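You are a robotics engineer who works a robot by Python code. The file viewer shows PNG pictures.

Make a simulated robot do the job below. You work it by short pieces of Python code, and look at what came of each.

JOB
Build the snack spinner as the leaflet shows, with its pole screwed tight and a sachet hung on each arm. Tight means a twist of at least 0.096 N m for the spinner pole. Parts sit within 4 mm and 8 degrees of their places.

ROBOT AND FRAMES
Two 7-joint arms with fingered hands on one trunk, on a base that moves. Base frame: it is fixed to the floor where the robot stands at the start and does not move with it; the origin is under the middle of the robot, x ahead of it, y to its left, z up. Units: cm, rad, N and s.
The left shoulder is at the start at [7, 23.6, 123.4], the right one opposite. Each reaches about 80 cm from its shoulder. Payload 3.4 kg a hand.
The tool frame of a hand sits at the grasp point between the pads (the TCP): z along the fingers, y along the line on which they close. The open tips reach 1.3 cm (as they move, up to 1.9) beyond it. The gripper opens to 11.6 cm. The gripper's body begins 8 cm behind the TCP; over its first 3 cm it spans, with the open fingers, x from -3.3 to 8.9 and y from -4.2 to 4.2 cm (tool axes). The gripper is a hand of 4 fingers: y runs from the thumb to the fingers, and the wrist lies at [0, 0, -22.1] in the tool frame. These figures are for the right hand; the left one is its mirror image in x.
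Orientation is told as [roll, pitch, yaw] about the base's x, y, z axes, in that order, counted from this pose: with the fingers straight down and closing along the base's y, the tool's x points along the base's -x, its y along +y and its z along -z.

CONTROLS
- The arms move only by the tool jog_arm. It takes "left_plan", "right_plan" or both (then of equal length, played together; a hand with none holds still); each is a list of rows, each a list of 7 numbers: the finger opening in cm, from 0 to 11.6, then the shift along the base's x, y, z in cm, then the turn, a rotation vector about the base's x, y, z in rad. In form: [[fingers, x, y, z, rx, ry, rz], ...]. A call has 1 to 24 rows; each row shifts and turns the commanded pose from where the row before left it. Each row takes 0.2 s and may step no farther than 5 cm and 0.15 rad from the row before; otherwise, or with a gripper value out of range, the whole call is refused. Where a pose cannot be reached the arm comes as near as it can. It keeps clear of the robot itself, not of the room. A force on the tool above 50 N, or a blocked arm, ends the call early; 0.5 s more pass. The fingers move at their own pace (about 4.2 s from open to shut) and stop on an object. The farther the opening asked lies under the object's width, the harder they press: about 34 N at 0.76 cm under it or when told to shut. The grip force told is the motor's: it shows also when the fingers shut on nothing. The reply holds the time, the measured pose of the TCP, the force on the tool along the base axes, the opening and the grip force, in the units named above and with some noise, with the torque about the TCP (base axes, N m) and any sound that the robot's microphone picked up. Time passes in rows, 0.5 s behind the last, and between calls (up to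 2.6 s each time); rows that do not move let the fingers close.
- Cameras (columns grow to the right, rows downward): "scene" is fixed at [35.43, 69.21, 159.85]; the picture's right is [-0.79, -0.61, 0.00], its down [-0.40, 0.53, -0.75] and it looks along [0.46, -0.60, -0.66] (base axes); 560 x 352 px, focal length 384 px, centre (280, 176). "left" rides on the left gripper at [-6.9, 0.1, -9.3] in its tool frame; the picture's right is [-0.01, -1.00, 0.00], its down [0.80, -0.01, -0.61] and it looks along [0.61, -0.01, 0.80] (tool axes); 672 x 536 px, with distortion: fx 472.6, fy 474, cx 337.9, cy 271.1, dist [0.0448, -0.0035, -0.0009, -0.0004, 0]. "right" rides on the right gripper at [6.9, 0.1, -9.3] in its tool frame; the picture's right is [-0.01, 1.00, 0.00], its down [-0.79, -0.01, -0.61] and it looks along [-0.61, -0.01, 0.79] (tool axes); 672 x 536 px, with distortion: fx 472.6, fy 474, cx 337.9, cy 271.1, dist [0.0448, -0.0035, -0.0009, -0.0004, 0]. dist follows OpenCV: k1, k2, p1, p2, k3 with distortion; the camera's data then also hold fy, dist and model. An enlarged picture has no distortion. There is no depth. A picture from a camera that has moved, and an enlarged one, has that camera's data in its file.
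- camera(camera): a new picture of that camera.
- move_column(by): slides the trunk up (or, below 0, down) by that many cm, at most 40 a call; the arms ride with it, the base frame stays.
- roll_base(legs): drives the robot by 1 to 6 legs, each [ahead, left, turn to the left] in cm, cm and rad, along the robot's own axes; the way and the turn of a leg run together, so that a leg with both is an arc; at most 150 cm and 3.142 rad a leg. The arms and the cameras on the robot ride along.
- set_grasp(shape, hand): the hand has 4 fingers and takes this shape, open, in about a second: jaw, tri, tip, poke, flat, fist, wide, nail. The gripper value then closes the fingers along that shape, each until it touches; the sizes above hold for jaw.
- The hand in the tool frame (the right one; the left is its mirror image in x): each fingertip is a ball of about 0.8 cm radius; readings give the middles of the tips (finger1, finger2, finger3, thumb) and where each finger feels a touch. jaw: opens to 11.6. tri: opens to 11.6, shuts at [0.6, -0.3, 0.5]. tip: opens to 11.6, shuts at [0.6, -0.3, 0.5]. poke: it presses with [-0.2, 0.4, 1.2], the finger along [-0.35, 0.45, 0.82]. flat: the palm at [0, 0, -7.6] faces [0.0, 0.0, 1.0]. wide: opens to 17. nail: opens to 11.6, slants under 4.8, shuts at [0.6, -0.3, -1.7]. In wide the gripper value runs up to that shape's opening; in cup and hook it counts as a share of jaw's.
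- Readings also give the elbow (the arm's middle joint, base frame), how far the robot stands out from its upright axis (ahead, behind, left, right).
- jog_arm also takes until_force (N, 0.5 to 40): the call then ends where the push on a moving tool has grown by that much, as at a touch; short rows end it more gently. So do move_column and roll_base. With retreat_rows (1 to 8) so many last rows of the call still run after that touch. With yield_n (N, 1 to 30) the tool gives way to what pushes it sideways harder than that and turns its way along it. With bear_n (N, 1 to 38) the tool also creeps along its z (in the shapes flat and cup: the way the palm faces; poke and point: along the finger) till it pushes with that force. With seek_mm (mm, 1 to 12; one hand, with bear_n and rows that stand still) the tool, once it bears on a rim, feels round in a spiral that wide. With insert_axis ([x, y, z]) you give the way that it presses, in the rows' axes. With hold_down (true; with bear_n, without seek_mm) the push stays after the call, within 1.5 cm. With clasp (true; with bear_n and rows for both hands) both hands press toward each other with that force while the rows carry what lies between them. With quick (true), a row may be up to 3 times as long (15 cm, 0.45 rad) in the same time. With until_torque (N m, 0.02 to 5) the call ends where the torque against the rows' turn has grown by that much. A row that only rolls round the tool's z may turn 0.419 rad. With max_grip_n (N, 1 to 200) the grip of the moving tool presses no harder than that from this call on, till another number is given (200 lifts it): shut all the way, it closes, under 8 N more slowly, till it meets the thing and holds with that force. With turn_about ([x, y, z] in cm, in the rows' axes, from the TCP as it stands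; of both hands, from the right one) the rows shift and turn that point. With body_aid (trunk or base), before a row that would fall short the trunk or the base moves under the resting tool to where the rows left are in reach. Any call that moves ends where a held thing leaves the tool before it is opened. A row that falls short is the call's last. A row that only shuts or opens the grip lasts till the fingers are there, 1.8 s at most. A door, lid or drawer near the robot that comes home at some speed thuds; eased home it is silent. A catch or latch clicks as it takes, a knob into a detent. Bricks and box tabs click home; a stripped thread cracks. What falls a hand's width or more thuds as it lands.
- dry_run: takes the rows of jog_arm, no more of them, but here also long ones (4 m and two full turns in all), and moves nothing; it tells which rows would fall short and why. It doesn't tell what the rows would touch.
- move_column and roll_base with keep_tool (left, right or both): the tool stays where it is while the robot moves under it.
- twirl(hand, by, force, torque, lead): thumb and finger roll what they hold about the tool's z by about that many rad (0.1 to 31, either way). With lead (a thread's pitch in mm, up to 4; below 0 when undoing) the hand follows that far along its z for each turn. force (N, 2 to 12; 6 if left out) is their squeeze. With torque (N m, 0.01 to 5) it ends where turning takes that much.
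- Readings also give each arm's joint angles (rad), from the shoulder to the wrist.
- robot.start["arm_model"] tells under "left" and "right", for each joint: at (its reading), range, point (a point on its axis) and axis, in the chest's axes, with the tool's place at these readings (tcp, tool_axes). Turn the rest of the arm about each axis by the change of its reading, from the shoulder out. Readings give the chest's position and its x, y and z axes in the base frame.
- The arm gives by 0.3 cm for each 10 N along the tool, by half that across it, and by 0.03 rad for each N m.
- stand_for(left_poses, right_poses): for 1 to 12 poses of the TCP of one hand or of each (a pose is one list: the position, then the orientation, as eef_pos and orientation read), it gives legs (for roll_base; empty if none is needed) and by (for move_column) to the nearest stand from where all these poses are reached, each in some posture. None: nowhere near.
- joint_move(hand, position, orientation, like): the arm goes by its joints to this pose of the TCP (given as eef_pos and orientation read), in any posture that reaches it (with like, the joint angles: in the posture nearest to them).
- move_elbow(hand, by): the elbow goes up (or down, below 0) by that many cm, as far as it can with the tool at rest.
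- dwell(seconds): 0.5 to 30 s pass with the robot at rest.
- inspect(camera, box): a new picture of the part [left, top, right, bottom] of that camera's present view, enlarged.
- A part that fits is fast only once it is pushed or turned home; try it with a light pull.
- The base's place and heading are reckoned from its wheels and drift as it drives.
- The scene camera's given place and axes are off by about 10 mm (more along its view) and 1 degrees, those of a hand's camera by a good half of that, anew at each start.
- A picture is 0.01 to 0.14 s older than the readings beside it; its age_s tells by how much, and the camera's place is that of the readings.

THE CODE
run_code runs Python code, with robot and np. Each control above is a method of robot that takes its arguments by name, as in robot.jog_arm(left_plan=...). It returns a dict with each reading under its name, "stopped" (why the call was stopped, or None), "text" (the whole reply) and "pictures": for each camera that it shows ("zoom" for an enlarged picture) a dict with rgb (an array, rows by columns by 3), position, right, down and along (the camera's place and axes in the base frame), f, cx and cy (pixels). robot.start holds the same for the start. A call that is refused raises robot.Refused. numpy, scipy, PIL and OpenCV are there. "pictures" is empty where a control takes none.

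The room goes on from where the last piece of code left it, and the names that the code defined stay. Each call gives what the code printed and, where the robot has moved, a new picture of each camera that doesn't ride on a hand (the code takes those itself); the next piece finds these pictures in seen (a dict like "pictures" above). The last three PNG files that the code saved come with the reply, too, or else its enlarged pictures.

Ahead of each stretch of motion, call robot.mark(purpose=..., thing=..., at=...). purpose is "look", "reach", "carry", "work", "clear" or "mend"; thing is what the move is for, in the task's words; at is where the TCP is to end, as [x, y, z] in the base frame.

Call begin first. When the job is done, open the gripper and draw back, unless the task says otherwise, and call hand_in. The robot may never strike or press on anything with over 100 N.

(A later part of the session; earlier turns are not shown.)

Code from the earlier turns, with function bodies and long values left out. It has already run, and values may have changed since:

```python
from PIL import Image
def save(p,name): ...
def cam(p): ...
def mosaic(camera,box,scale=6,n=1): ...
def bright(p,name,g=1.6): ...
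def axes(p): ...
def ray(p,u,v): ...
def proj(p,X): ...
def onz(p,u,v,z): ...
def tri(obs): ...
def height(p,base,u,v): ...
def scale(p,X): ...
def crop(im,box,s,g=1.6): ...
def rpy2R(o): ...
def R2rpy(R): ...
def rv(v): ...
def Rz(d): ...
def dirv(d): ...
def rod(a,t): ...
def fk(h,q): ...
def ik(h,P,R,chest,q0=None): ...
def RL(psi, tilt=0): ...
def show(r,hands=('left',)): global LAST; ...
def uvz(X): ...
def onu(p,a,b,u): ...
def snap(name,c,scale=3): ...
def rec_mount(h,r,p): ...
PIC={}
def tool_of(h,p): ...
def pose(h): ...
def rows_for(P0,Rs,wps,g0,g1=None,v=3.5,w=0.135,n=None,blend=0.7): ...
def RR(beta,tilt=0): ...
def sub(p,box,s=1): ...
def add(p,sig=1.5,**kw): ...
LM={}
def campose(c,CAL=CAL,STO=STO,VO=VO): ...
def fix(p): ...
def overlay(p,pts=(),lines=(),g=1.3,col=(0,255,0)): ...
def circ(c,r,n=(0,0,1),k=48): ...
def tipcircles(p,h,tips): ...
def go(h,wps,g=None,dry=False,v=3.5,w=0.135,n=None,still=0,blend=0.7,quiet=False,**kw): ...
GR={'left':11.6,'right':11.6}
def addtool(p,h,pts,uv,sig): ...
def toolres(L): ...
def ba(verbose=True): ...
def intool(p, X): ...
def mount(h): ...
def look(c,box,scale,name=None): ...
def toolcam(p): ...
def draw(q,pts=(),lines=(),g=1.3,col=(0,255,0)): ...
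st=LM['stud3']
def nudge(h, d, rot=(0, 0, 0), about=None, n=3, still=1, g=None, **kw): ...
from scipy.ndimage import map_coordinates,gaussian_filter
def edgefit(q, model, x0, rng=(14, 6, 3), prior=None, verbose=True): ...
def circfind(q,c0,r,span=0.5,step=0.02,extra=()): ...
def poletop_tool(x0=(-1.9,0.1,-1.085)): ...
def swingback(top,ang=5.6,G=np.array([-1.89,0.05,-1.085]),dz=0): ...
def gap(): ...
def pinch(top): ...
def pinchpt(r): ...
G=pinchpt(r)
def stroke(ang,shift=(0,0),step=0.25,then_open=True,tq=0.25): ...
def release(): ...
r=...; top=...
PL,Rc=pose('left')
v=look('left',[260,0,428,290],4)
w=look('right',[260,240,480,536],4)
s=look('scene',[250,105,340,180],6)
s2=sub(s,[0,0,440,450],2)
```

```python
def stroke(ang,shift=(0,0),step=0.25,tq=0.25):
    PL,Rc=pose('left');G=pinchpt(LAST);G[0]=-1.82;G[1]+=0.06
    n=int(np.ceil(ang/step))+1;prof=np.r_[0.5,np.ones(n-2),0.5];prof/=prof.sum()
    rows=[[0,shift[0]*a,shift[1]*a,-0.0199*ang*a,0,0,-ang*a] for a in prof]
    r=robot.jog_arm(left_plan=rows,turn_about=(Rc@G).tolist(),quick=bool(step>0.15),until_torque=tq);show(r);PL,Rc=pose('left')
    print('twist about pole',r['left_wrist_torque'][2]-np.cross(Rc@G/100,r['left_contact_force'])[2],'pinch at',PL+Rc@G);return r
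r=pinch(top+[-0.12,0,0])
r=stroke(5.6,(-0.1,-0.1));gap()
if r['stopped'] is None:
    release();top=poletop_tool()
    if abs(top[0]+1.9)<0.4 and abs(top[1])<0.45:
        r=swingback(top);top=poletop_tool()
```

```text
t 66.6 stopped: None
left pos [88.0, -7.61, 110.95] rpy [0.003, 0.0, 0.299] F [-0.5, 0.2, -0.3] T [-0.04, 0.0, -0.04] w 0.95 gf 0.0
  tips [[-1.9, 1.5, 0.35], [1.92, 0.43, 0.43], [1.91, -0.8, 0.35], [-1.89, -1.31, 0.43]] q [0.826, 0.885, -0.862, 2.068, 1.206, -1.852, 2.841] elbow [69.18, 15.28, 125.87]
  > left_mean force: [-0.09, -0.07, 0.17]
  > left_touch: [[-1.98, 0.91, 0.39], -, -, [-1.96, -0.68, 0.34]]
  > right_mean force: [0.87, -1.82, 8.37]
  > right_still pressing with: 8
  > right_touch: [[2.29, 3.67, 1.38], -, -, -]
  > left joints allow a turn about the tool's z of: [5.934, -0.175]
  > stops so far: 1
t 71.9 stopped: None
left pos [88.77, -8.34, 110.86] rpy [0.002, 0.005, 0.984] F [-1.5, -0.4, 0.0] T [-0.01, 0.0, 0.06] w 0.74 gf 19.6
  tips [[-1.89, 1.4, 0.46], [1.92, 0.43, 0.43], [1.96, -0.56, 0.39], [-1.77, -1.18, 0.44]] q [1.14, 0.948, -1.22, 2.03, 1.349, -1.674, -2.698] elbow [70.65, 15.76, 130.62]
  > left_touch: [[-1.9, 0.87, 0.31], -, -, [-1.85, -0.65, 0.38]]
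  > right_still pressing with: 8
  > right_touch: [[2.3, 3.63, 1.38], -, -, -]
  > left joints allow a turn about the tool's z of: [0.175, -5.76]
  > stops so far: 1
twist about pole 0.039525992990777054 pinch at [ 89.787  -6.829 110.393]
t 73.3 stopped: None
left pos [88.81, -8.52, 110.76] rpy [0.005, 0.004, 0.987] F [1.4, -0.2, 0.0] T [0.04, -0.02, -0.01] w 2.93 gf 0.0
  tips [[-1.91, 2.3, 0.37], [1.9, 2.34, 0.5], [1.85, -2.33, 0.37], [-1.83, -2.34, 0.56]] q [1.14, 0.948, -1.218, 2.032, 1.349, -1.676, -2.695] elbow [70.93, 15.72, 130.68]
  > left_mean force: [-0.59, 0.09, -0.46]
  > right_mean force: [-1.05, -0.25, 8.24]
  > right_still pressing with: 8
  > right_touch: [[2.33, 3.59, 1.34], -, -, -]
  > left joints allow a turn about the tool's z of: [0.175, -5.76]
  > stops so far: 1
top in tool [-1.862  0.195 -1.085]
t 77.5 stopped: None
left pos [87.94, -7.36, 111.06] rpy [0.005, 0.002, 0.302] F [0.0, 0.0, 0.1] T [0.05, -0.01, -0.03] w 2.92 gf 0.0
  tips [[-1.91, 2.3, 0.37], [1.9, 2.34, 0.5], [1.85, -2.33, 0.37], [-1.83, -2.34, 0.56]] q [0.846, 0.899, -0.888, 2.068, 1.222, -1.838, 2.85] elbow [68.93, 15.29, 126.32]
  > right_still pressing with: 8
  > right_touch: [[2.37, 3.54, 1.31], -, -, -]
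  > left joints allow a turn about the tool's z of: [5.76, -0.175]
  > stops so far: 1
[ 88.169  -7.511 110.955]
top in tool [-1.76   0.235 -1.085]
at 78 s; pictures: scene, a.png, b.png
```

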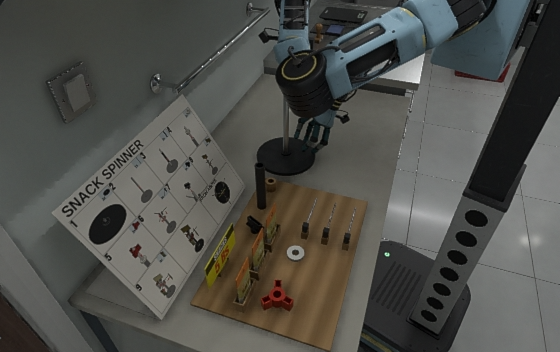

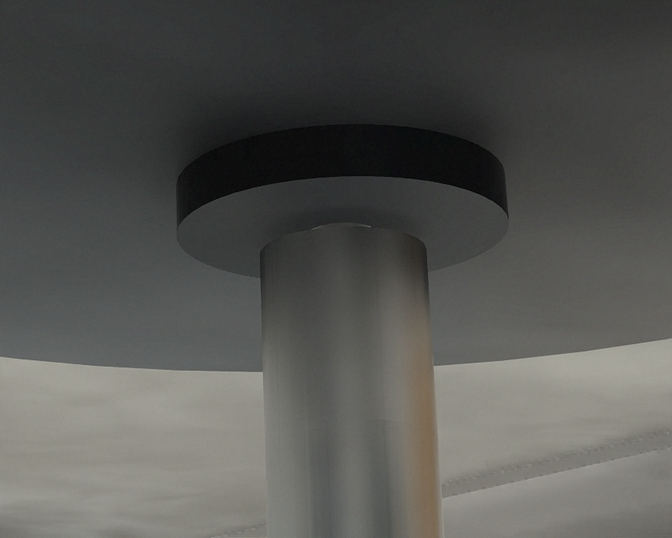

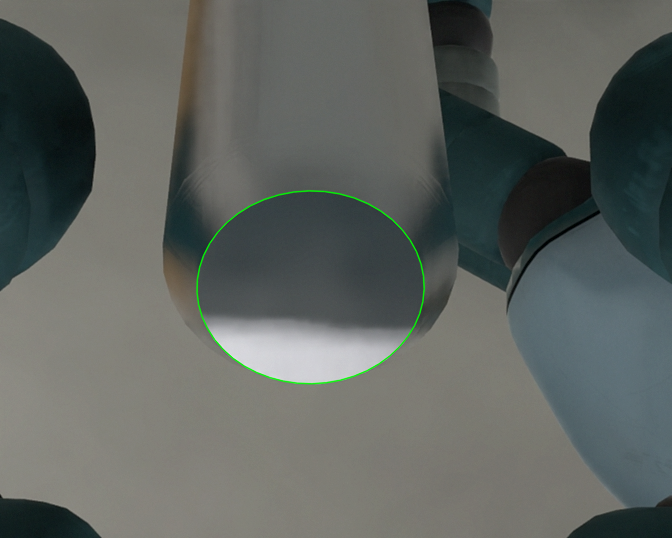

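```python
r=pinch(top+[-0.08,0,0])
r=stroke(5.6,(-0.1,-0.15),tq=0.2);gap()
s=look('scene',[250,105,340,180],6);bright(sub(s,[0,0,540,450],2),'c.png',2)
```

```text
t 79.1 stopped: None
left pos [87.9, -7.24, 111.0] rpy [0.004, 0.0, 0.301] F [-0.1, -0.4, -0.1] T [0.03, 0.02, 0.01] w 0.92 gf 6.8
  tips [[-1.91, 1.62, 0.46], [1.82, 0.58, 0.51], [1.87, -0.83, 0.51], [-1.76, -1.51, 0.55]] q [0.846, 0.904, -0.887, 2.072, 1.223, -1.838, 2.847] elbow [69.23, 15.53, 126.28]
  > left_mean force: [0.11, -0.23, 0.13]
  > right_mean force: [-0.54, -0.01, 7.94]
  > right_still pressing with: 8
  > right_touch: [[2.28, 3.55, 1.33], -, -, -]
  > left joints allow a turn about the tool's z of: [5.76, -0.175]
  > stops so far: 1
t 84.7 stopped: None
left pos [88.81, -8.43, 110.87] rpy [0.005, 0.004, 0.983] F [0.6, 0.7, -0.4] T [-0.05, 0.06, 0.0] w 0.78 gf 19.7
  tips [[-1.91, 1.27, 0.33], [1.88, 0.44, 0.57], [1.86, -0.48, 0.39], [-1.84, -1.24, 0.3]] q [1.131, 0.948, -1.215, 2.032, 1.346, -1.679, -2.697] elbow [70.82, 15.96, 130.68]
  > left_touch: [[-1.94, 0.88, 0.41], -, -, [-1.87, -0.67, 0.24]]
  > right_still pressing with: 8
  > right_touch: [[2.24, 3.65, 1.42], -, -, -]
  > left joints allow a turn about the tool's z of: [0.175, -5.76]
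  > stops so far: 1
twist about pole 0.0030798741380373444 pinch at [ 89.797  -6.78  110.386]
at 85 s; pictures: scene, a.png, c.png
```

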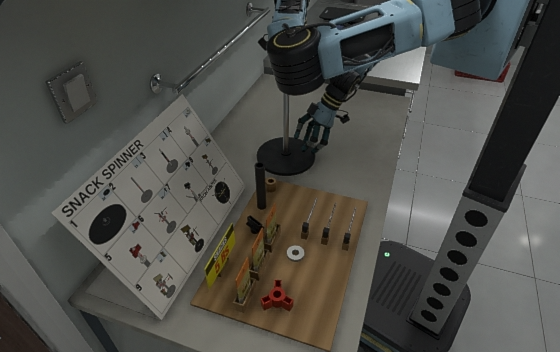

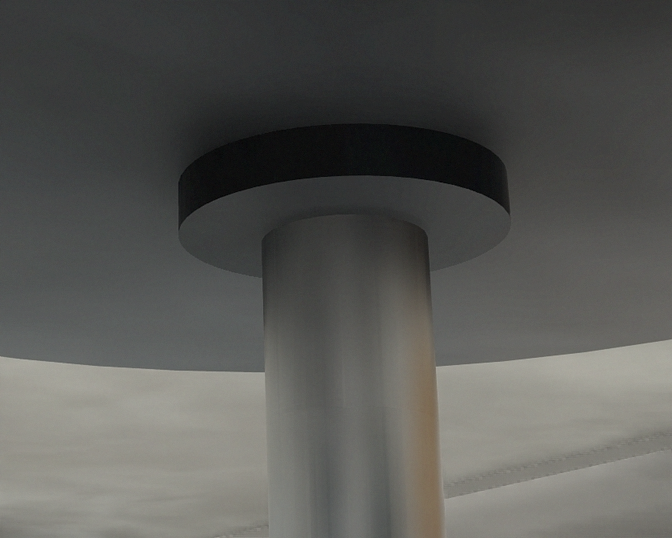

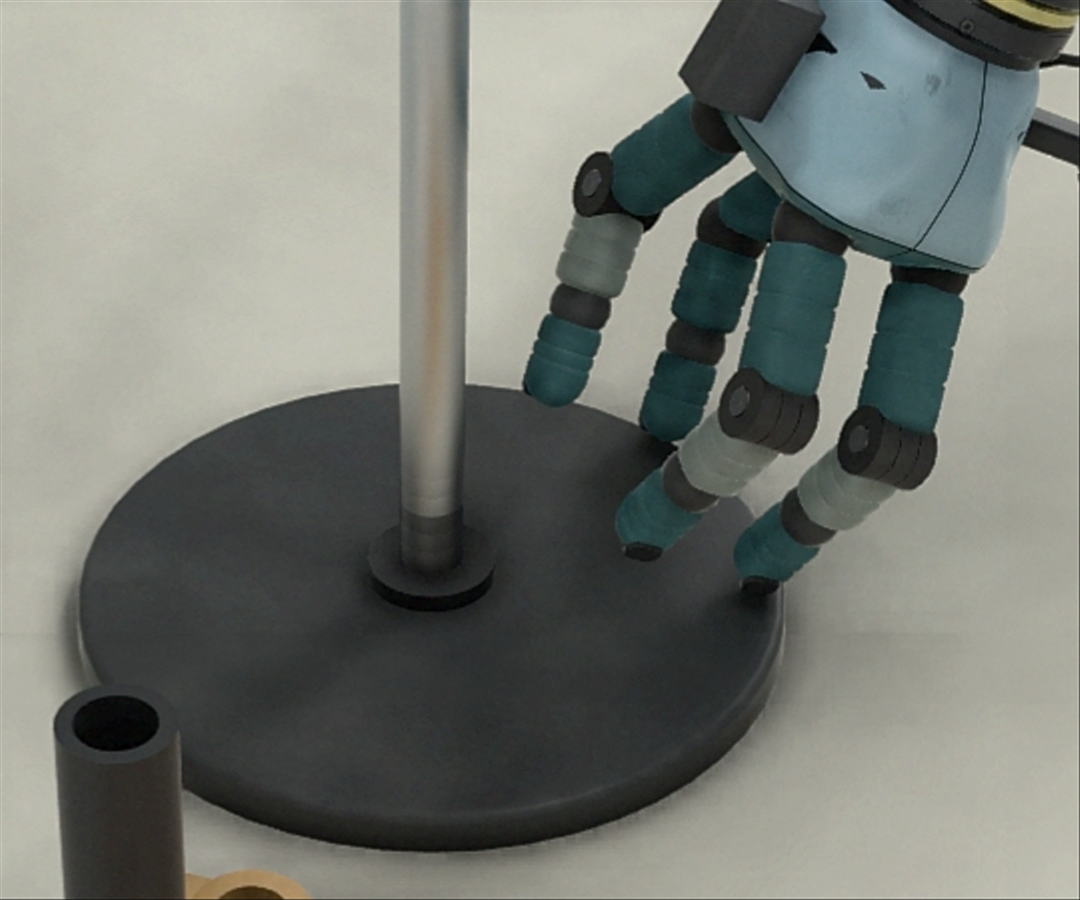

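```python
release();top=poletop_tool()
if abs(top[0]+1.9)<0.4 and abs(top[1])<0.45:
    r=swingback(top);top=poletop_tool()
    PL,Rc=pose('left');d=Rc@(top-[-1.84,0.08,top[2]])
    r=robot.jog_arm(left_plan=[[0,d[0],d[1],0,0,0,0]]+[[0,0,0,0,0,0,0]]*7);GR['left']=0;show(r)
    r=stroke(3.2,(-0.05,-0.08),step=0.145,tq=0.15);gap()
```

```text
t 86.2 stopped: None
left pos [88.72, -8.39, 110.79] rpy [0.006, 0.001, 0.984] F [-0.6, 0.4, -0.2] T [0.01, 0.01, 0.0] w 2.91 gf 0.0
  tips [[-1.87, 2.26, 0.4], [1.9, 2.2, 0.45], [1.83, -2.25, 0.44], [-1.85, -2.32, 0.53]] q [1.133, 0.948, -1.215, 2.032, 1.346, -1.679, -2.695] elbow [70.82, 15.96, 130.68]
  > left_mean force: [0.2, 0.52, -0.66]
  > right_mean force: [-0.7, 0.13, 7.66]
  > right_still pressing with: 8
  > right_touch: [[2.34, 3.59, 1.38], -, -, -]
  > left joints allow a turn about the tool's z of: [0.175, -5.76]
  > stops so far: 1
top in tool [-1.937  0.078 -1.085]
t 90.2 stopped: None
left pos [87.92, -7.34, 110.81] rpy [0.003, 0.001, 0.298] F [0.1, -0.6, -0.3] T [-0.01, -0.01, -0.02] w 2.94 gf 0.1
  tips [[-1.87, 2.26, 0.4], [1.9, 2.2, 0.45], [1.83, -2.25, 0.44], [-1.85, -2.32, 0.53]] q [0.84, 0.904, -0.883, 2.077, 1.222, -1.836, 2.848] elbow [68.86, 15.46, 126.31]
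  > right_still pressing with: 8
  > right_touch: [[2.3, 3.58, 1.4], -, -, -]
  > left joints allow a turn about the tool's z of: [5.76, -0.175]
  > stops so far: 1
[ 88.035  -7.496 110.848]
top in tool [-1.862  0.178 -1.085]
t 92.0 stopped: None
left pos [87.88, -7.39, 110.78] rpy [0.003, 0.001, 0.296] F [-0.6, -1.4, -0.1] T [-0.01, 0.05, 0.0] w 0.57 gf 20.2
  tips [[-1.93, 1.56, 0.44], [1.91, 0.61, 0.42], [1.89, -0.35, 0.36], [-1.81, -0.99, 0.35]] q [0.84, 0.904, -0.883, 2.077, 1.222, -1.836, 2.847] elbow [68.86, 15.46, 126.31]
  > left_mean force: [-0.15, -0.46, 0.03]
  > left_touch: [[-1.95, 1.01, 0.35], -, -, [-1.91, -0.64, 0.44]]
  > right_mean force: [-0.69, 0.13, 7.87]
  > right_still pressing with: 8
  > right_touch: [[2.3, 3.54, 1.27], -, -, -]
  > left joints allow a turn about the tool's z of: [5.76, -0.175]
  > stops so far: 1
t 96.4 stopped: stopped in row 15 (left hand): the torque grew by the amount asked; the commanded pose is now the measured one
left pos [89.47, -4.64, 110.99] rpy [0.009, 0.004, -1.595] F [4.4, 2.5, -0.4] T [0.05, -0.05, 0.09] w 0.54 gf 20.0
  tips [[-1.85, 1.53, 0.56], [1.91, 0.61, 0.42], [1.89, -0.35, 0.36], [-1.91, -0.84, 0.43]] q [0.939, 1.005, -0.986, 2.03, 1.279, -1.737, 0.885] elbow [68.03, 17.15, 128.87]
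  > left_touch: [[-1.94, 1.21, 0.5], -, -, [-1.98, -0.41, 0.38]]
  > right_still pressing with: 8
  > right_touch: [[2.31, 3.58, 1.29], -, -, -]
  > left joints allow a turn about the tool's z of: [3.84, -2.094]
  > stops so far: 1
  > stopped in row 15 (left hand): the torque grew by the amount asked; the commanded pose is now the measured one
twist about pole 0.002027756934676578 pinch at [ 89.799  -6.354 110.374]
at 96 s; pictures: scene, b.png, a.png
```

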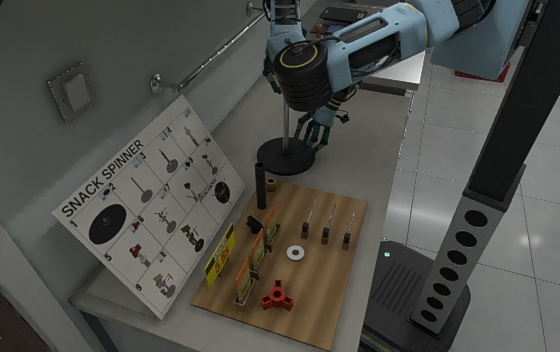

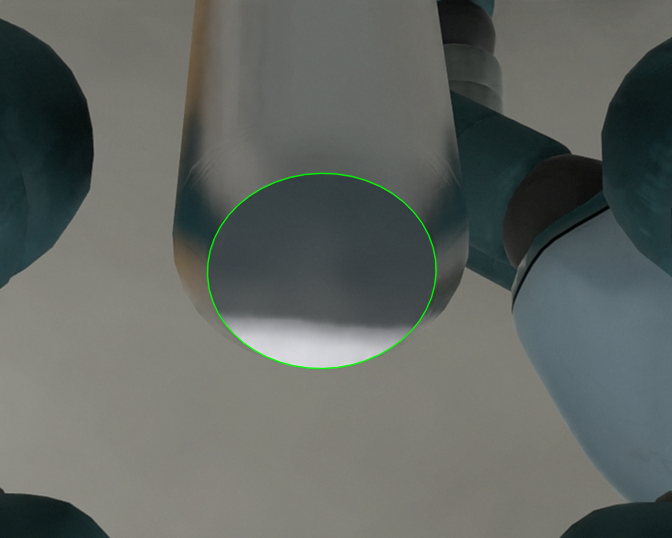

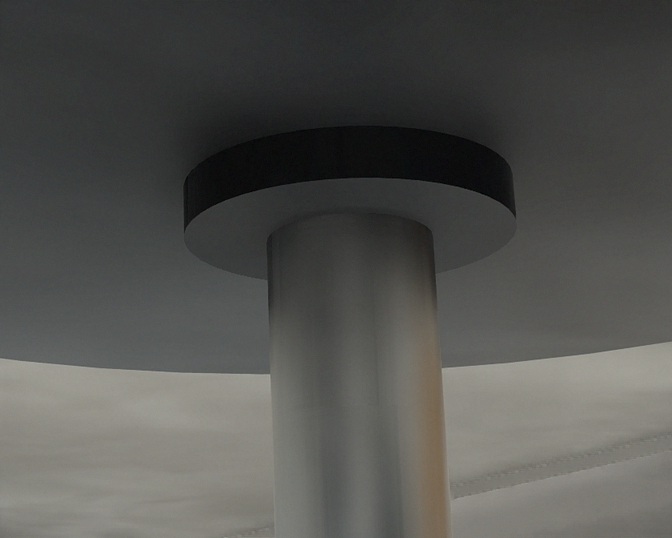

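```python
def twist(r):
    Rc=rpy2R(r['left_orientation']);G=pinchpt(r)
    return r['left_wrist_torque'][2]-np.cross(Rc@G/100,r['left_contact_force'])[2]
def step_turn(a,n=3,tq=0.2):
    global LAST
    r=LAST;Rc=rpy2R(r['left_orientation']);G=pinchpt(r);G[0]=-1.83;G[1]+=0.05;F=np.array(r['left_contact_force'])*0.015
    r=robot.jog_arm(left_plan=[[0,F[0]/n,F[1]/n,-0.02*a/n,0,0,-a/n]]*n,turn_about=(Rc@G).tolist(),until_torque=tq);LAST=r
    print(r['clock'],'yaw',r['left_orientation'][2],'F',r['left_contact_force'],'T',r['left_wrist_torque'],'twist %.3f'%twist(r),'pinch y %.2f'%pinchpt(r)[1],'RF',r['right_contact_force'],r['stopped'],[l for l in r['text'].split('\n') if 'sound' in l or 'heard' in l or 'crack' in l])
    return r
for i in range(6):
    r=step_turn(0.3)
    if twist(r)>0.09 or r['stopped']: break
gap()
```

```text
97.6 yaw -1.889 F [4.3, 2.3, -0.2] T [0.03, -0.05, 0.11] twist 0.034 pinch y 0.35 RF [-1.5, -0.6, 7.9] None []
98.7 yaw -2.189 F [4.1, 0.8, -0.2] T [0.01, -0.06, 0.09] twist 0.025 pinch y 0.35 RF [-2.2, -0.6, 8.1] None []
99.7 yaw -2.487 F [5.8, -2.5, 0.2] T [-0.01, -0.08, 0.16] twist 0.045 pinch y 0.35 RF [-1.8, -0.9, 7.5] None []
100.7 yaw -2.789 F [4.4, -4.8, -0.3] T [0.03, -0.07, 0.11] twist -0.012 pinch y 0.35 RF [-0.8, 1.1, 7.7] None []
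101.8 yaw -3.086 F [2.0, -4.7, 0.6] T [-0.04, -0.01, 0.15] twist 0.053 pinch y 0.35 RF [-1.8, 0.8, 7.3] None []
102.8 yaw 2.894 F [0.9, -5.8, -0.3] T [-0.05, -0.06, 0.13] twist 0.020 pinch y 0.35 RF [-0.9, 0.5, 7.1] None []
at 103 s; pictures: scene, a.png
```

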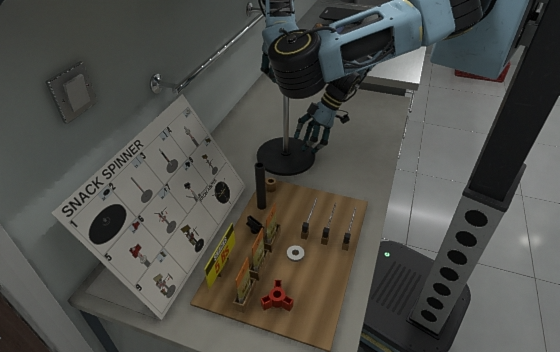

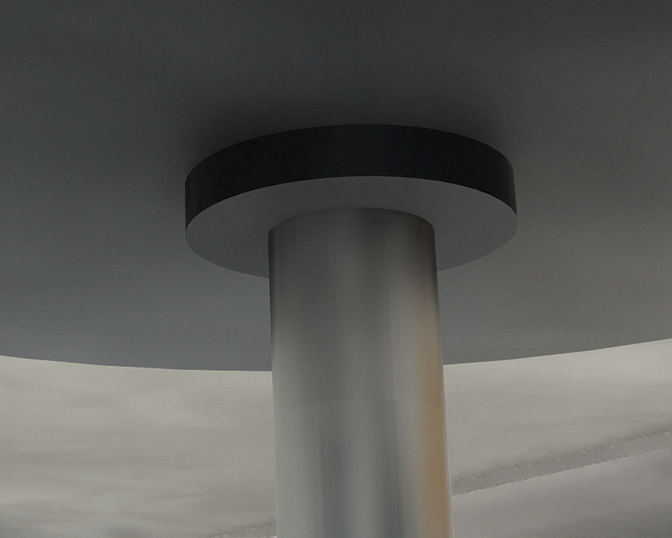

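```python
def avgzoom(c,box,n=4):
    zs=[robot.inspect(camera=c,box=box)['pictures']['zoom'] for i in range(n)];z=dict(zs[0]);z['rgb']=np.mean([a['rgb'] for a in zs],0);z.update(cam=c,stand=2,name=c[0]+str(LAST['clock']));return z
def hp(z,k=12):
    g=z['rgb'].mean(2);return np.clip(128+k*(gaussian_filter(g,1.0)-gaussian_filter(g,12)),0,255).astype(np.uint8)
bl=[280,170,392,260];br=[200,60,560,347]
a0=avgzoom('left',bl);b0=avgzoom('right',br)
LAST['left_contact_force']=[2*x for x in LAST['left_contact_force']]
r=step_turn(0.3)
a1=avgzoom('left',bl);b1=avgzoom('right',br)
Image.fromarray(np.hstack([hp(a0),hp(a1)])).save('b.png');Image.fromarray(np.hstack([hp(b0,25),hp(b1,25)])).save('c.png');gap()
```

```text
103.9 yaw 2.594 F [0.8, -2.6, -0.3] T [-0.04, -0.09, 0.13] twist 0.088 pinch y 0.39 RF [0.9, 2.2, 8.6] None []
at 104 s; pictures: scene, b.png, c.png, a.png
```

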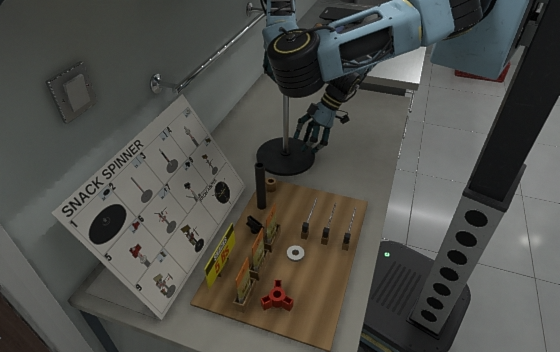

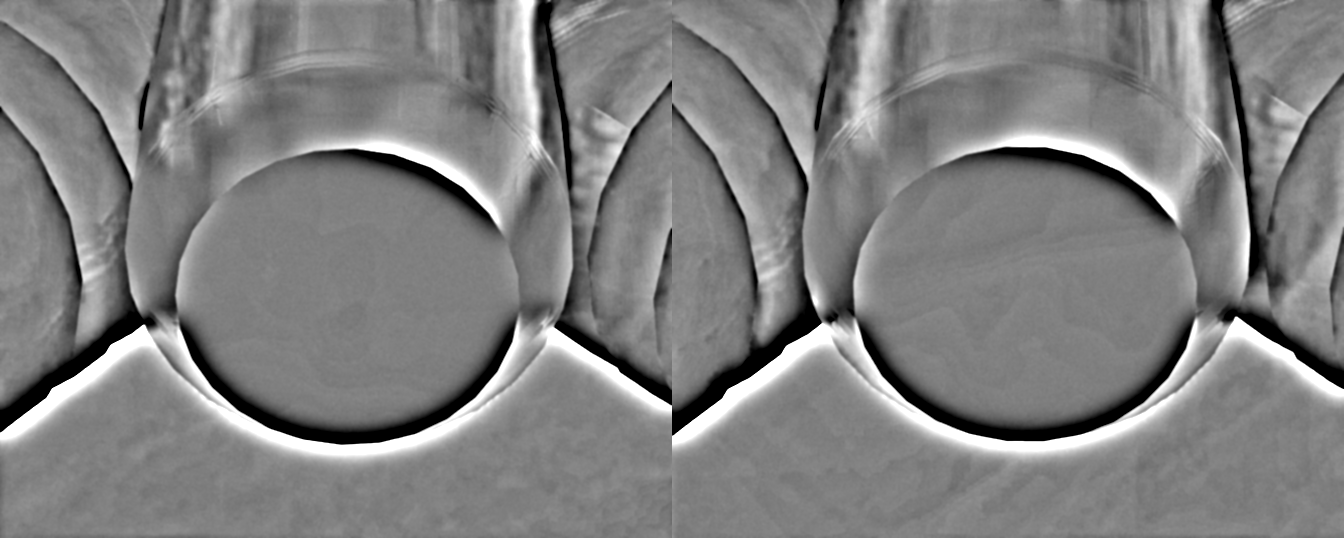

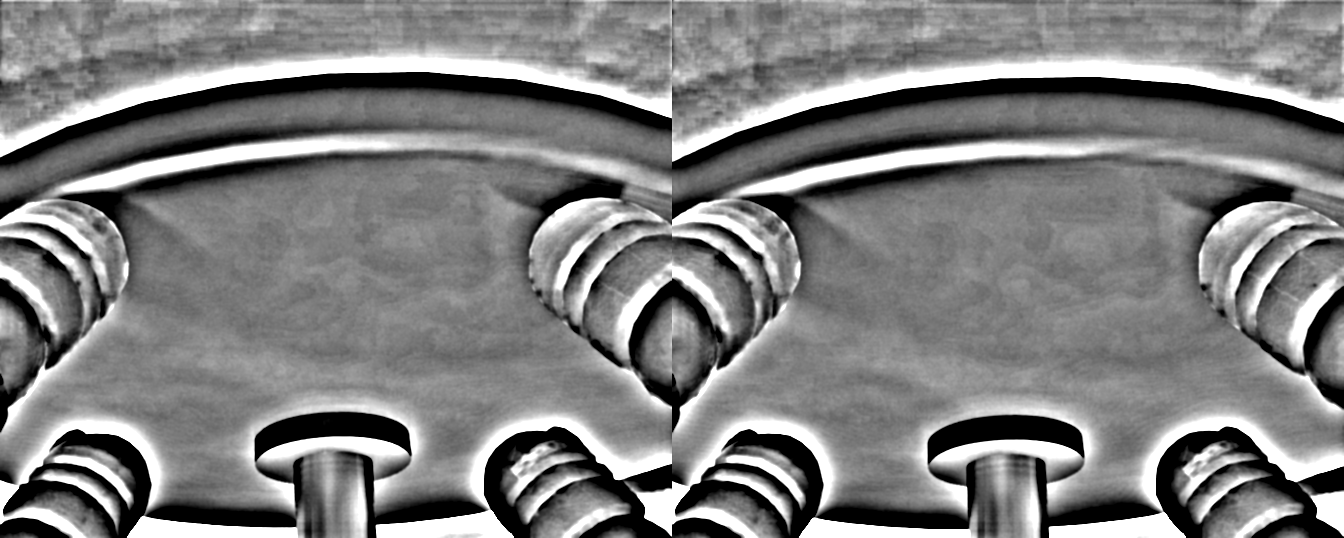

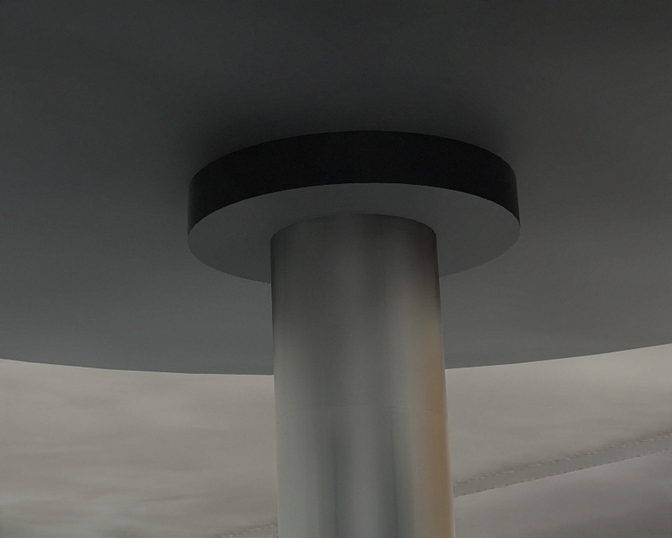

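```python
def polyphase(z):
    # phase of the facets on the pole's top, in the tool frame
    q=toolcam(z);c=circfind(q,[-1.89,0.3,-1.085],0.605,step=0.0125);g=gaussian_filter(z['rgb'].mean(2),1.0)
    th=np.linspace(0,2*np.pi,720,endpoint=False);rs=np.arange(0.57,0.64,0.0005)
    X=c+np.stack([np.outer(np.cos(th),rs),np.outer(np.sin(th),rs),np.zeros((720,len(rs)))],-1);p=proj(q,X.reshape(-1,3)).reshape(720,-1,2)
    pr=map_coordinates(g,[p[...,1],p[...,0]],order=3);gr=abs(np.gradient(gaussian_filter(pr,(0,3)),axis=1));rad=rs[gr.argmax(1)];wt=np.minimum(gr.max(1)/np.median(gr.max(1)),1)**2
    rad=np.clip(rad-gaussian_filter(rad,15,mode='wrap'),-.005,.005);F=np.fft.rfft(rad*wt);k=16+abs(F[16:60]).argmax();return k,round(float(np.degrees(-np.angle(F[k])/k)),1),c
print(polyphase(a0),polyphase(a1))
for i in range(2):
    r=step_turn(0.12,n=2,tq=0.15);a2=avgzoom('left',bl,2);print(polyphase(a2))
    if twist(r)>0.15 or r['stopped']: break
r=robot.dwell(seconds=0.5);show(r);print(twist(r))
b2=avgzoom('right',br);Image.fromarray(np.hstack([hp(b1,25),hp(b2,25)])).save('c.png')
```

```text
(np.int64(28), 1.8, array([-2.002,  0.383, -1.085])) (np.int64(28), 6.0, array([-2.015,  0.363, -1.085]))
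104.9 yaw 2.474 F [0.4, -2.6, 0.1] T [-0.02, -0.07, 0.1] twist 0.061 pinch y 0.28 RF [0.8, 1.8, 8.3] None []
(np.int64(28), 2.1, array([-2.142,  0.31 , -1.085]))
106.0 yaw 2.356 F [0.9, -4.1, 0.2] T [-0.04, -0.04, 0.11] twist 0.056 pinch y 0.31 RF [0.8, 1.4, 7.8] None []
(np.int64(28), -5.0, array([-2.207,  0.278, -1.085]))
t 106.5 stopped: None
left pos [91.57, -7.74, 110.79] rpy [0.006, 0.005, 2.356] F [0.9, -3.7, 0.3] T [-0.04, -0.02, 0.07] w 0.53 gf 20.3
  tips [[-1.94, 1.46, 0.41], [1.91, 0.61, 0.42], [1.89, -0.35, 0.36], [-1.82, -0.93, 0.37]] q [1.089, 0.894, -1.141, 1.913, 1.309, -1.7, -1.415] elbow [71.5, 15.04, 129.9]
  > left_mean force: [0.92, -3.46, 0.19]
  > left_touch: [[-2.01, 0.82, 0.39], -, -, [-2.14, -0.52, 0.42]]
  > right_mean force: [0.19, 1.88, 8.24]
  > right_still pressing with: 8
  > right_touch: [[2.34, 3.59, 1.31], -, -, -]
  > stops so far: 1
0.023931266427286366
at 106 s; pictures: scene, c.png
```

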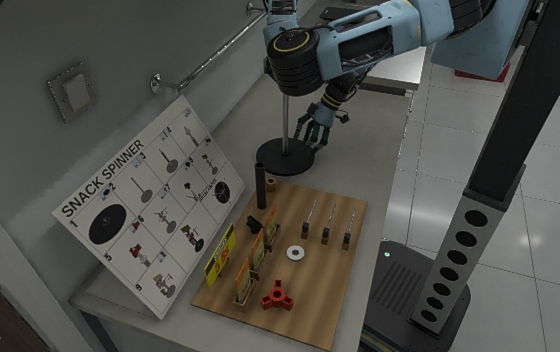

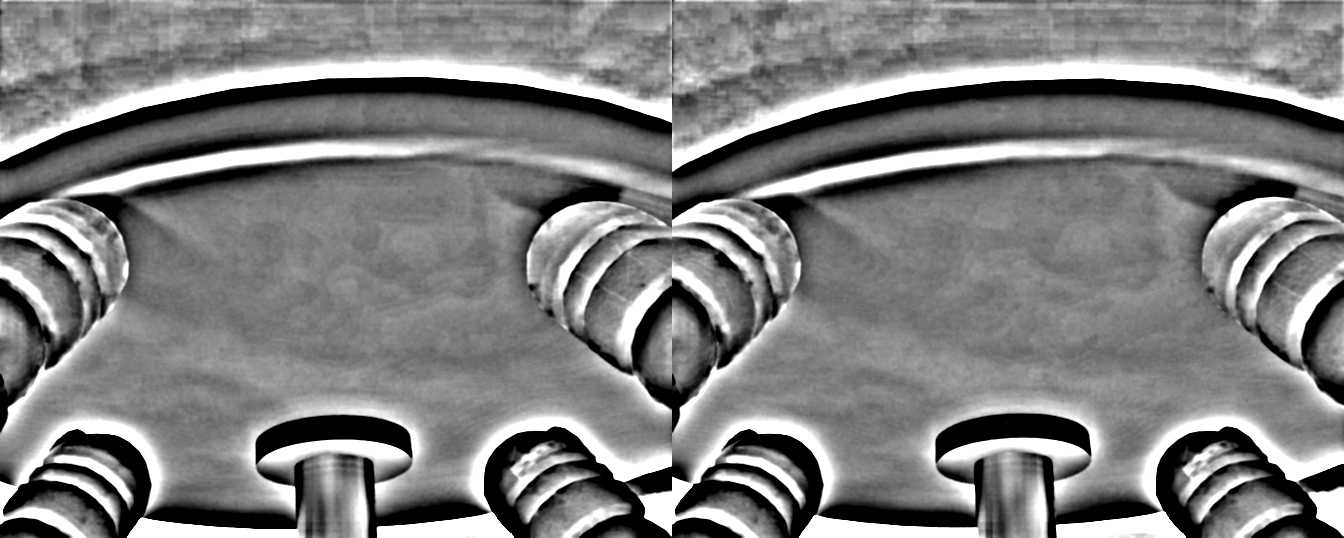

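```python
r=robot.jog_arm(left_plan=[[2.4,0,0,0,0,0,0]]);GR['left']=2.4;show(r);pose('left')
top=poletop_tool();a3=avgzoom('left',bl,2);print(polyphase(a3))
PL,Rc=pose('left');d=Rc@(top-[-1.87,0.03,top[2]])
r=robot.jog_arm(left_plan=[[2.4,d[0],d[1],0,0,0,0]]+[[0,0,0,0,0,0,0]]*7,max_grip_n=200);GR['left']=0;show(r)
print(twist(r),polyphase(avgzoom('left',bl,2)))
def step_turn(a,n=3,tq=0.2,k=0.02):
    global LAST
    r=LAST;Rc=rpy2R(r['left_orientation']);G=pinchpt(r);F=np.array(r['left_contact_force'])*k
    r=robot.jog_arm(left_plan=[[0,F[0]/n,F[1]/n,0,0,0,-a/n]]*n,turn_about=(Rc@G).tolist(),until_torque=tq);LAST=r
    print(r['clock'],'yaw',r['left_orientation'][2],'F',r['left_contact_force'],'T',r['left_wrist_torque'],'twist %.3f'%twist(r),'pinch y %.2f'%pinchpt(r)[1],'gf',r['left_gripper_force'],'RF',r['right_contact_force'],r['stopped'],[l for l in r['text'].split('\n') if 'sound' in l or 'heard' in l or 'crack' in l])
    return r
for i in range(3):
    r=step_turn(0.15,n=3,tq=0.2);print(polyphase(avgzoom('left',bl,2)))
    if twist(r)>0.16 or r['stopped']: break
gap()
```

```text
t 108.0 stopped: None
left pos [91.52, -7.76, 110.84] rpy [0.006, 0.004, 2.354] F [0.3, 0.2, -0.1] T [0.01, -0.01, 0.0] w 2.42 gf 0.0
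  tips [[-1.89, 2.07, 0.51], [1.88, 2.04, 0.52], [1.89, -2.03, 0.36], [-1.85, -2.03, 0.54]] q [1.091, 0.892, -1.143, 1.911, 1.309, -1.702, -1.417] elbow [71.5, 15.04, 129.9]
  > left_mean force: [0.53, -1.79, -0.67]
  > right_mean force: [0.35, 1.08, 7.48]
  > right_still pressing with: 8
  > right_touch: [[2.26, 3.55, 1.36], -, -, -]
  > left joints allow a turn about the tool's z of: [1.571, -4.538]
  > stops so far: 1
top in tool [-2.257  0.275 -1.085]
(np.int64(28), -6.1, array([-2.257,  0.273, -1.085]))
t 111.4 stopped: None
left pos [91.25, -7.62, 110.88] rpy [0.007, 0.002, 2.351] F [0.8, 0.8, 0.0] T [-0.02, 0.0, -0.05] w 0.58 gf 15.3
  tips [[-1.73, 1.41, 0.39], [1.89, 0.37, 0.42], [1.94, -0.67, 0.42], [-1.9, -1.12, 0.39]] q [1.086, 0.906, -1.138, 1.93, 1.314, -1.702, -1.412] elbow [71.04, 15.37, 129.82]
  > left_mean force: [1.2, 0.3, -0.02]
  > left_touch: [[-2.06, 0.83, 0.41], -, -, [-2.03, -0.7, 0.4]]
  > right_mean force: [-0.22, -0.21, 7.67]
  > right_still pressing with: 8
  > right_touch: [[2.34, 3.6, 1.31], -, -, -]
  > left joints allow a turn about the tool's z of: [1.571, -4.538]
  > stops so far: 1
-0.02861820833869356 (np.int64(28), -6.3, array([-2.007,  0.153, -1.085]))
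112.6 yaw 2.21 F [0.9, 0.5, -0.7] T [-0.01, -0.02, 0.11] twist 0.129 pinch y 0.14 gf 33.4 RF [-1.0, -0.9, 7.9] None []
(np.int64(28), -1.3, array([-2.   ,  0.15 , -1.085]))
114.3 yaw 2.058 F [0.6, -1.1, -2.5] T [-0.1, -0.04, 0.15] twist 0.148 pinch y 0.14 gf 34.2 RF [-1.4, 1.1, 8.5] None []
(np.int64(28), -2.1, array([-2.002,  0.163, -1.085]))
115.4 yaw 1.91 F [-0.1, -0.8, -4.2] T [-0.14, -0.03, 0.23] twist 0.222 pinch y 0.14 gf 33.9 RF [-1.2, 2.7, 7.7] None []
(np.int64(28), -2.9, array([-2.03 ,  0.173, -1.085]))
at 115 s; pictures: scene, b.png, a.png
```

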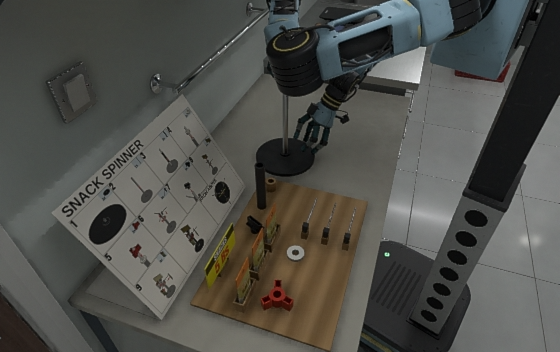

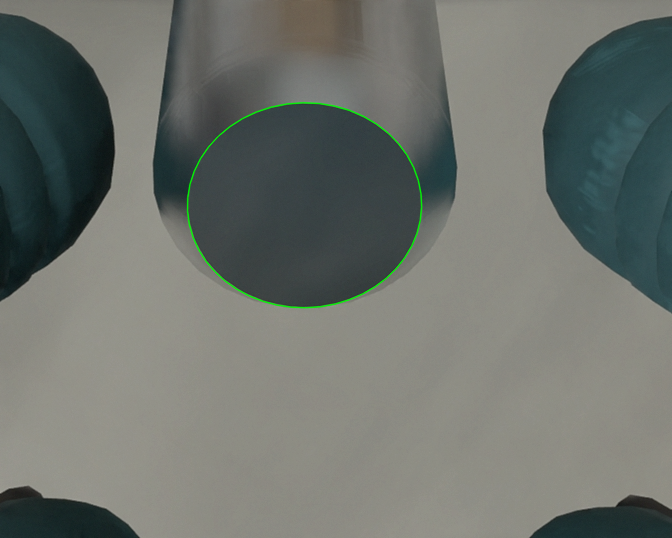

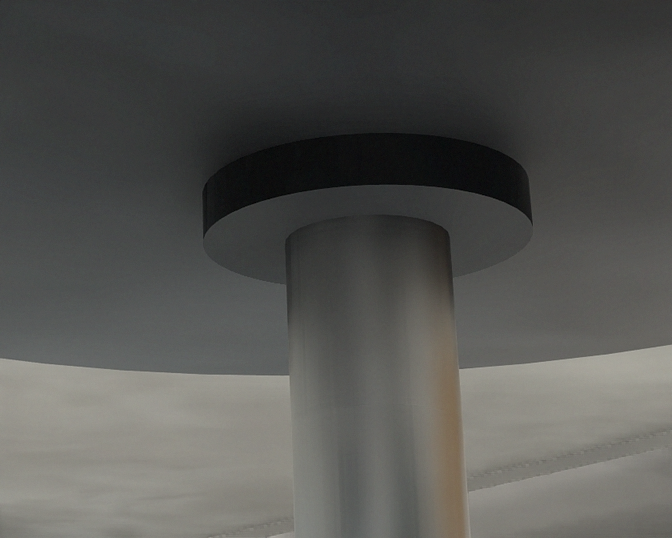

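```python
r=robot.dwell(seconds=0.5);LAST=r;print('twist',twist(r))
robot.mark(purpose='clear',thing='spinner pole',at=[90.5,-8,116])
r=robot.jog_arm(left_plan=[[4.4,0,0,0,0,0,0]]);GR['left']=4.4;show(r);PL,Rc=pose('left')
top=poletop_tool();PT=PL+Rc@top;print('pole top',PT)
def psitilt(R):
    y=R[:,1];psi=np.degrees(np.arctan2(y[1],y[0]))-90;t=np.degrees(np.arctan2(-R[:,2]@dirv(psi),-R[2,2]));return psi,t
def curpsi():
    P,R=tool_of('left',PIC['left']);psi,t=psitilt(R);wr=P-22.1*R[:,2]-np.array(LAST['left_elbow']);est=np.degrees(np.arctan2(wr[1],wr[0])+LAST['left_joint angles'][6])-90
    return psi+360*round((est-psi)/360),t
def W(*pts):
    # (pos,psi,tilt[,speed]) -> waypoints, turning the way the numbers say
    P,R=pose('left');a,t=curpsi();out=[]
    for p in pts:
        k=int(abs(p[1]-a)//40)+1
        for i in range(1,k+1):
            f=i/k;out.append((P+(np.array(p[0],float)-P)*f,RL(a+(p[1]-a)*f,t+(p[2]-t)*f))+tuple(p[3:]))
        P,a,t=np.array(p[0],float),p[1],p[2]
    return out
a,t=curpsi();print(a,t)
NEAR=np.array([-1.89,0.05,0.42])
sl=LM['sleeve'];Rs=RL(-35,-50);Tg=sl+[0,0,-1.5]-Rs@NEAR;print(sl,Tg)
wl=W((PL+[0,0,4.5],a,0,1.5),([83,8,115],-110,-10),(Tg+[0,0,5.5],-35,-50))
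rl=rows_for(PL,Rc,wl,4.4,v=4,w=0.28)
PR,RRc=pose('right');WATCH=np.r_[PT[:2],111]+24*dirv(250)
rr=rows_for(PR,RRc,[(PR+[0,0,2.5],RR(235,30),1),(WATCH,RR(250,38))],11.6,n=len(rl))
for x in rr[:4]: x[0]=5.0
print(len(rl),robot.dry_run(left_plan=rl,right_plan=rr)['text'])
```

```text
twist 0.17500833660597806
t 118.2 stopped: None
left pos [90.66, -8.21, 111.02] rpy [0.014, 0.005, 1.905] F [-0.1, 0.0, -0.6] T [0.0, 0.02, -0.01] w 4.42 gf 0.1
  tips [[-1.85, 3.01, 0.55], [1.97, 2.97, 0.57], [1.91, -3.0, 0.37], [-1.89, -2.98, 0.39]] q [1.101, 0.904, -1.157, 1.948, 1.33, -1.703, -1.833] elbow [70.88, 15.33, 130.08]
  > left_mean force: [-0.01, -0.22, -1.36]
  > right_mean force: [-0.77, 1.96, 7.47]
  > right_still pressing with: 8
  > right_touch: [[2.32, 3.59, 1.25], -, -, -]
  > left joints allow a turn about the tool's z of: [1.047, -4.887]
  > stops so far: 1
top in tool [-2.065  0.153 -1.085]
pole top [ 89.788  -6.203 112.017]
-250.69748796817 0.3134892910566141
[ 81.913  14.895 100.721] [80.626 15.736 98.043]
19 every row is in reach
left fingertips at the last pose, as now bent (base frame): [[83.7, 17.3, 104.7], [81.6, 18.6, 101.8], [78.1, 13.7, 101.8], [80.1, 12.3, 104.7]]
right fingertips at the last pose, as now bent (base frame): [[78.1, -28.9, 109.1], [79.1, -26.1, 111.5], [85.3, -28.3, 111.5], [84.3, -31.2, 109.2]]
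at 118 s; pictures: scene, b.png
```

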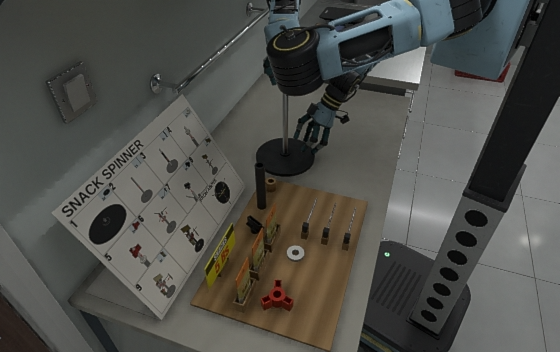

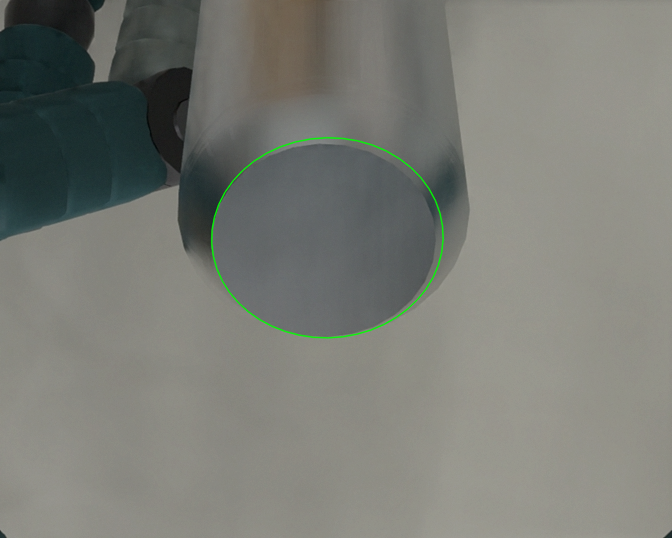

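```python
wl=W((PL+[0,0,6],a,0,1.8),([83,8,116],-110,-10),(Tg+[0,0,5.5],-35,-50,3))
rl=rows_for(PL,Rc,wl,4.4,v=4,w=0.28)
rr=rows_for(PR,RRc,[(PR+[0,0,3],RR(235,30),1),(WATCH,RR(250,38))],11.6,n=len(rl))
for x in rr[:5]: x[0]=5.0
robot.mark(purpose='reach',thing='sleeve',at=Tg.tolist())
r=robot.jog_arm(left_plan=rl,right_plan=rr,quick=True);GR['right']=11.6;show(r,('left','right'));print(pose('left')[0],pose('right')[0])
v=look('left',[0,0,672,536],2);overlay(v,pts=list(LM.values())).save('a.png')
w=look('right',[150,0,672,536],3);w=sub(w,[0,0,1566,1608],0.8);overlay(w,pts=list(LM.values())+[PT],g=1.5).save('b.png')
s=look('scene',[235,65,335,200],6);overlay(s,pts=list(LM.values())+[PT],g=1.6).save('c.png')
```

```text
t 122.8 stopped: None
left pos [80.67, 15.58, 103.42] rpy [-0.002, -0.872, -0.613] F [0.4, -0.6, 0.1] T [0.01, -0.01, -0.02] w 4.42 gf 0.1
  tips [[-1.93, 3.03, 0.52], [1.97, 2.97, 0.57], [1.91, -3.0, 0.37], [-1.89, -2.98, 0.39]] q [1.351, 2.011, -2.107, 1.911, 2.782, -0.503, -0.265] elbow [44.12, 21.24, 137.88]
right pos [81.67, -29.06, 110.86] rpy [-0.015, -0.658, 1.226] F [-0.1, -0.2, 0.1] T [0.03, -0.01, -0.02] w 11.44 gf 0.1
  tips [[1.86, 6.6, 0.37], [-1.88, 6.55, 0.49], [-1.87, -6.56, 0.48], [1.92, -6.64, 0.38]] q [1.22, 0.909, -1.595, 2.382, -2.154, 0.892, 1.908] elbow [71.39, -71.65, 130.73]
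  > left joints allow a turn about the tool's z of: [3.316, -3.316]
  > right joints allow a turn about the tool's z of: [2.094, -6.109]
  > stops so far: 1
[ 80.786  15.545 103.39 ] [ 81.846 -28.907 110.684]
at 123 s; pictures: scene, a.png, b.png, c.png
```

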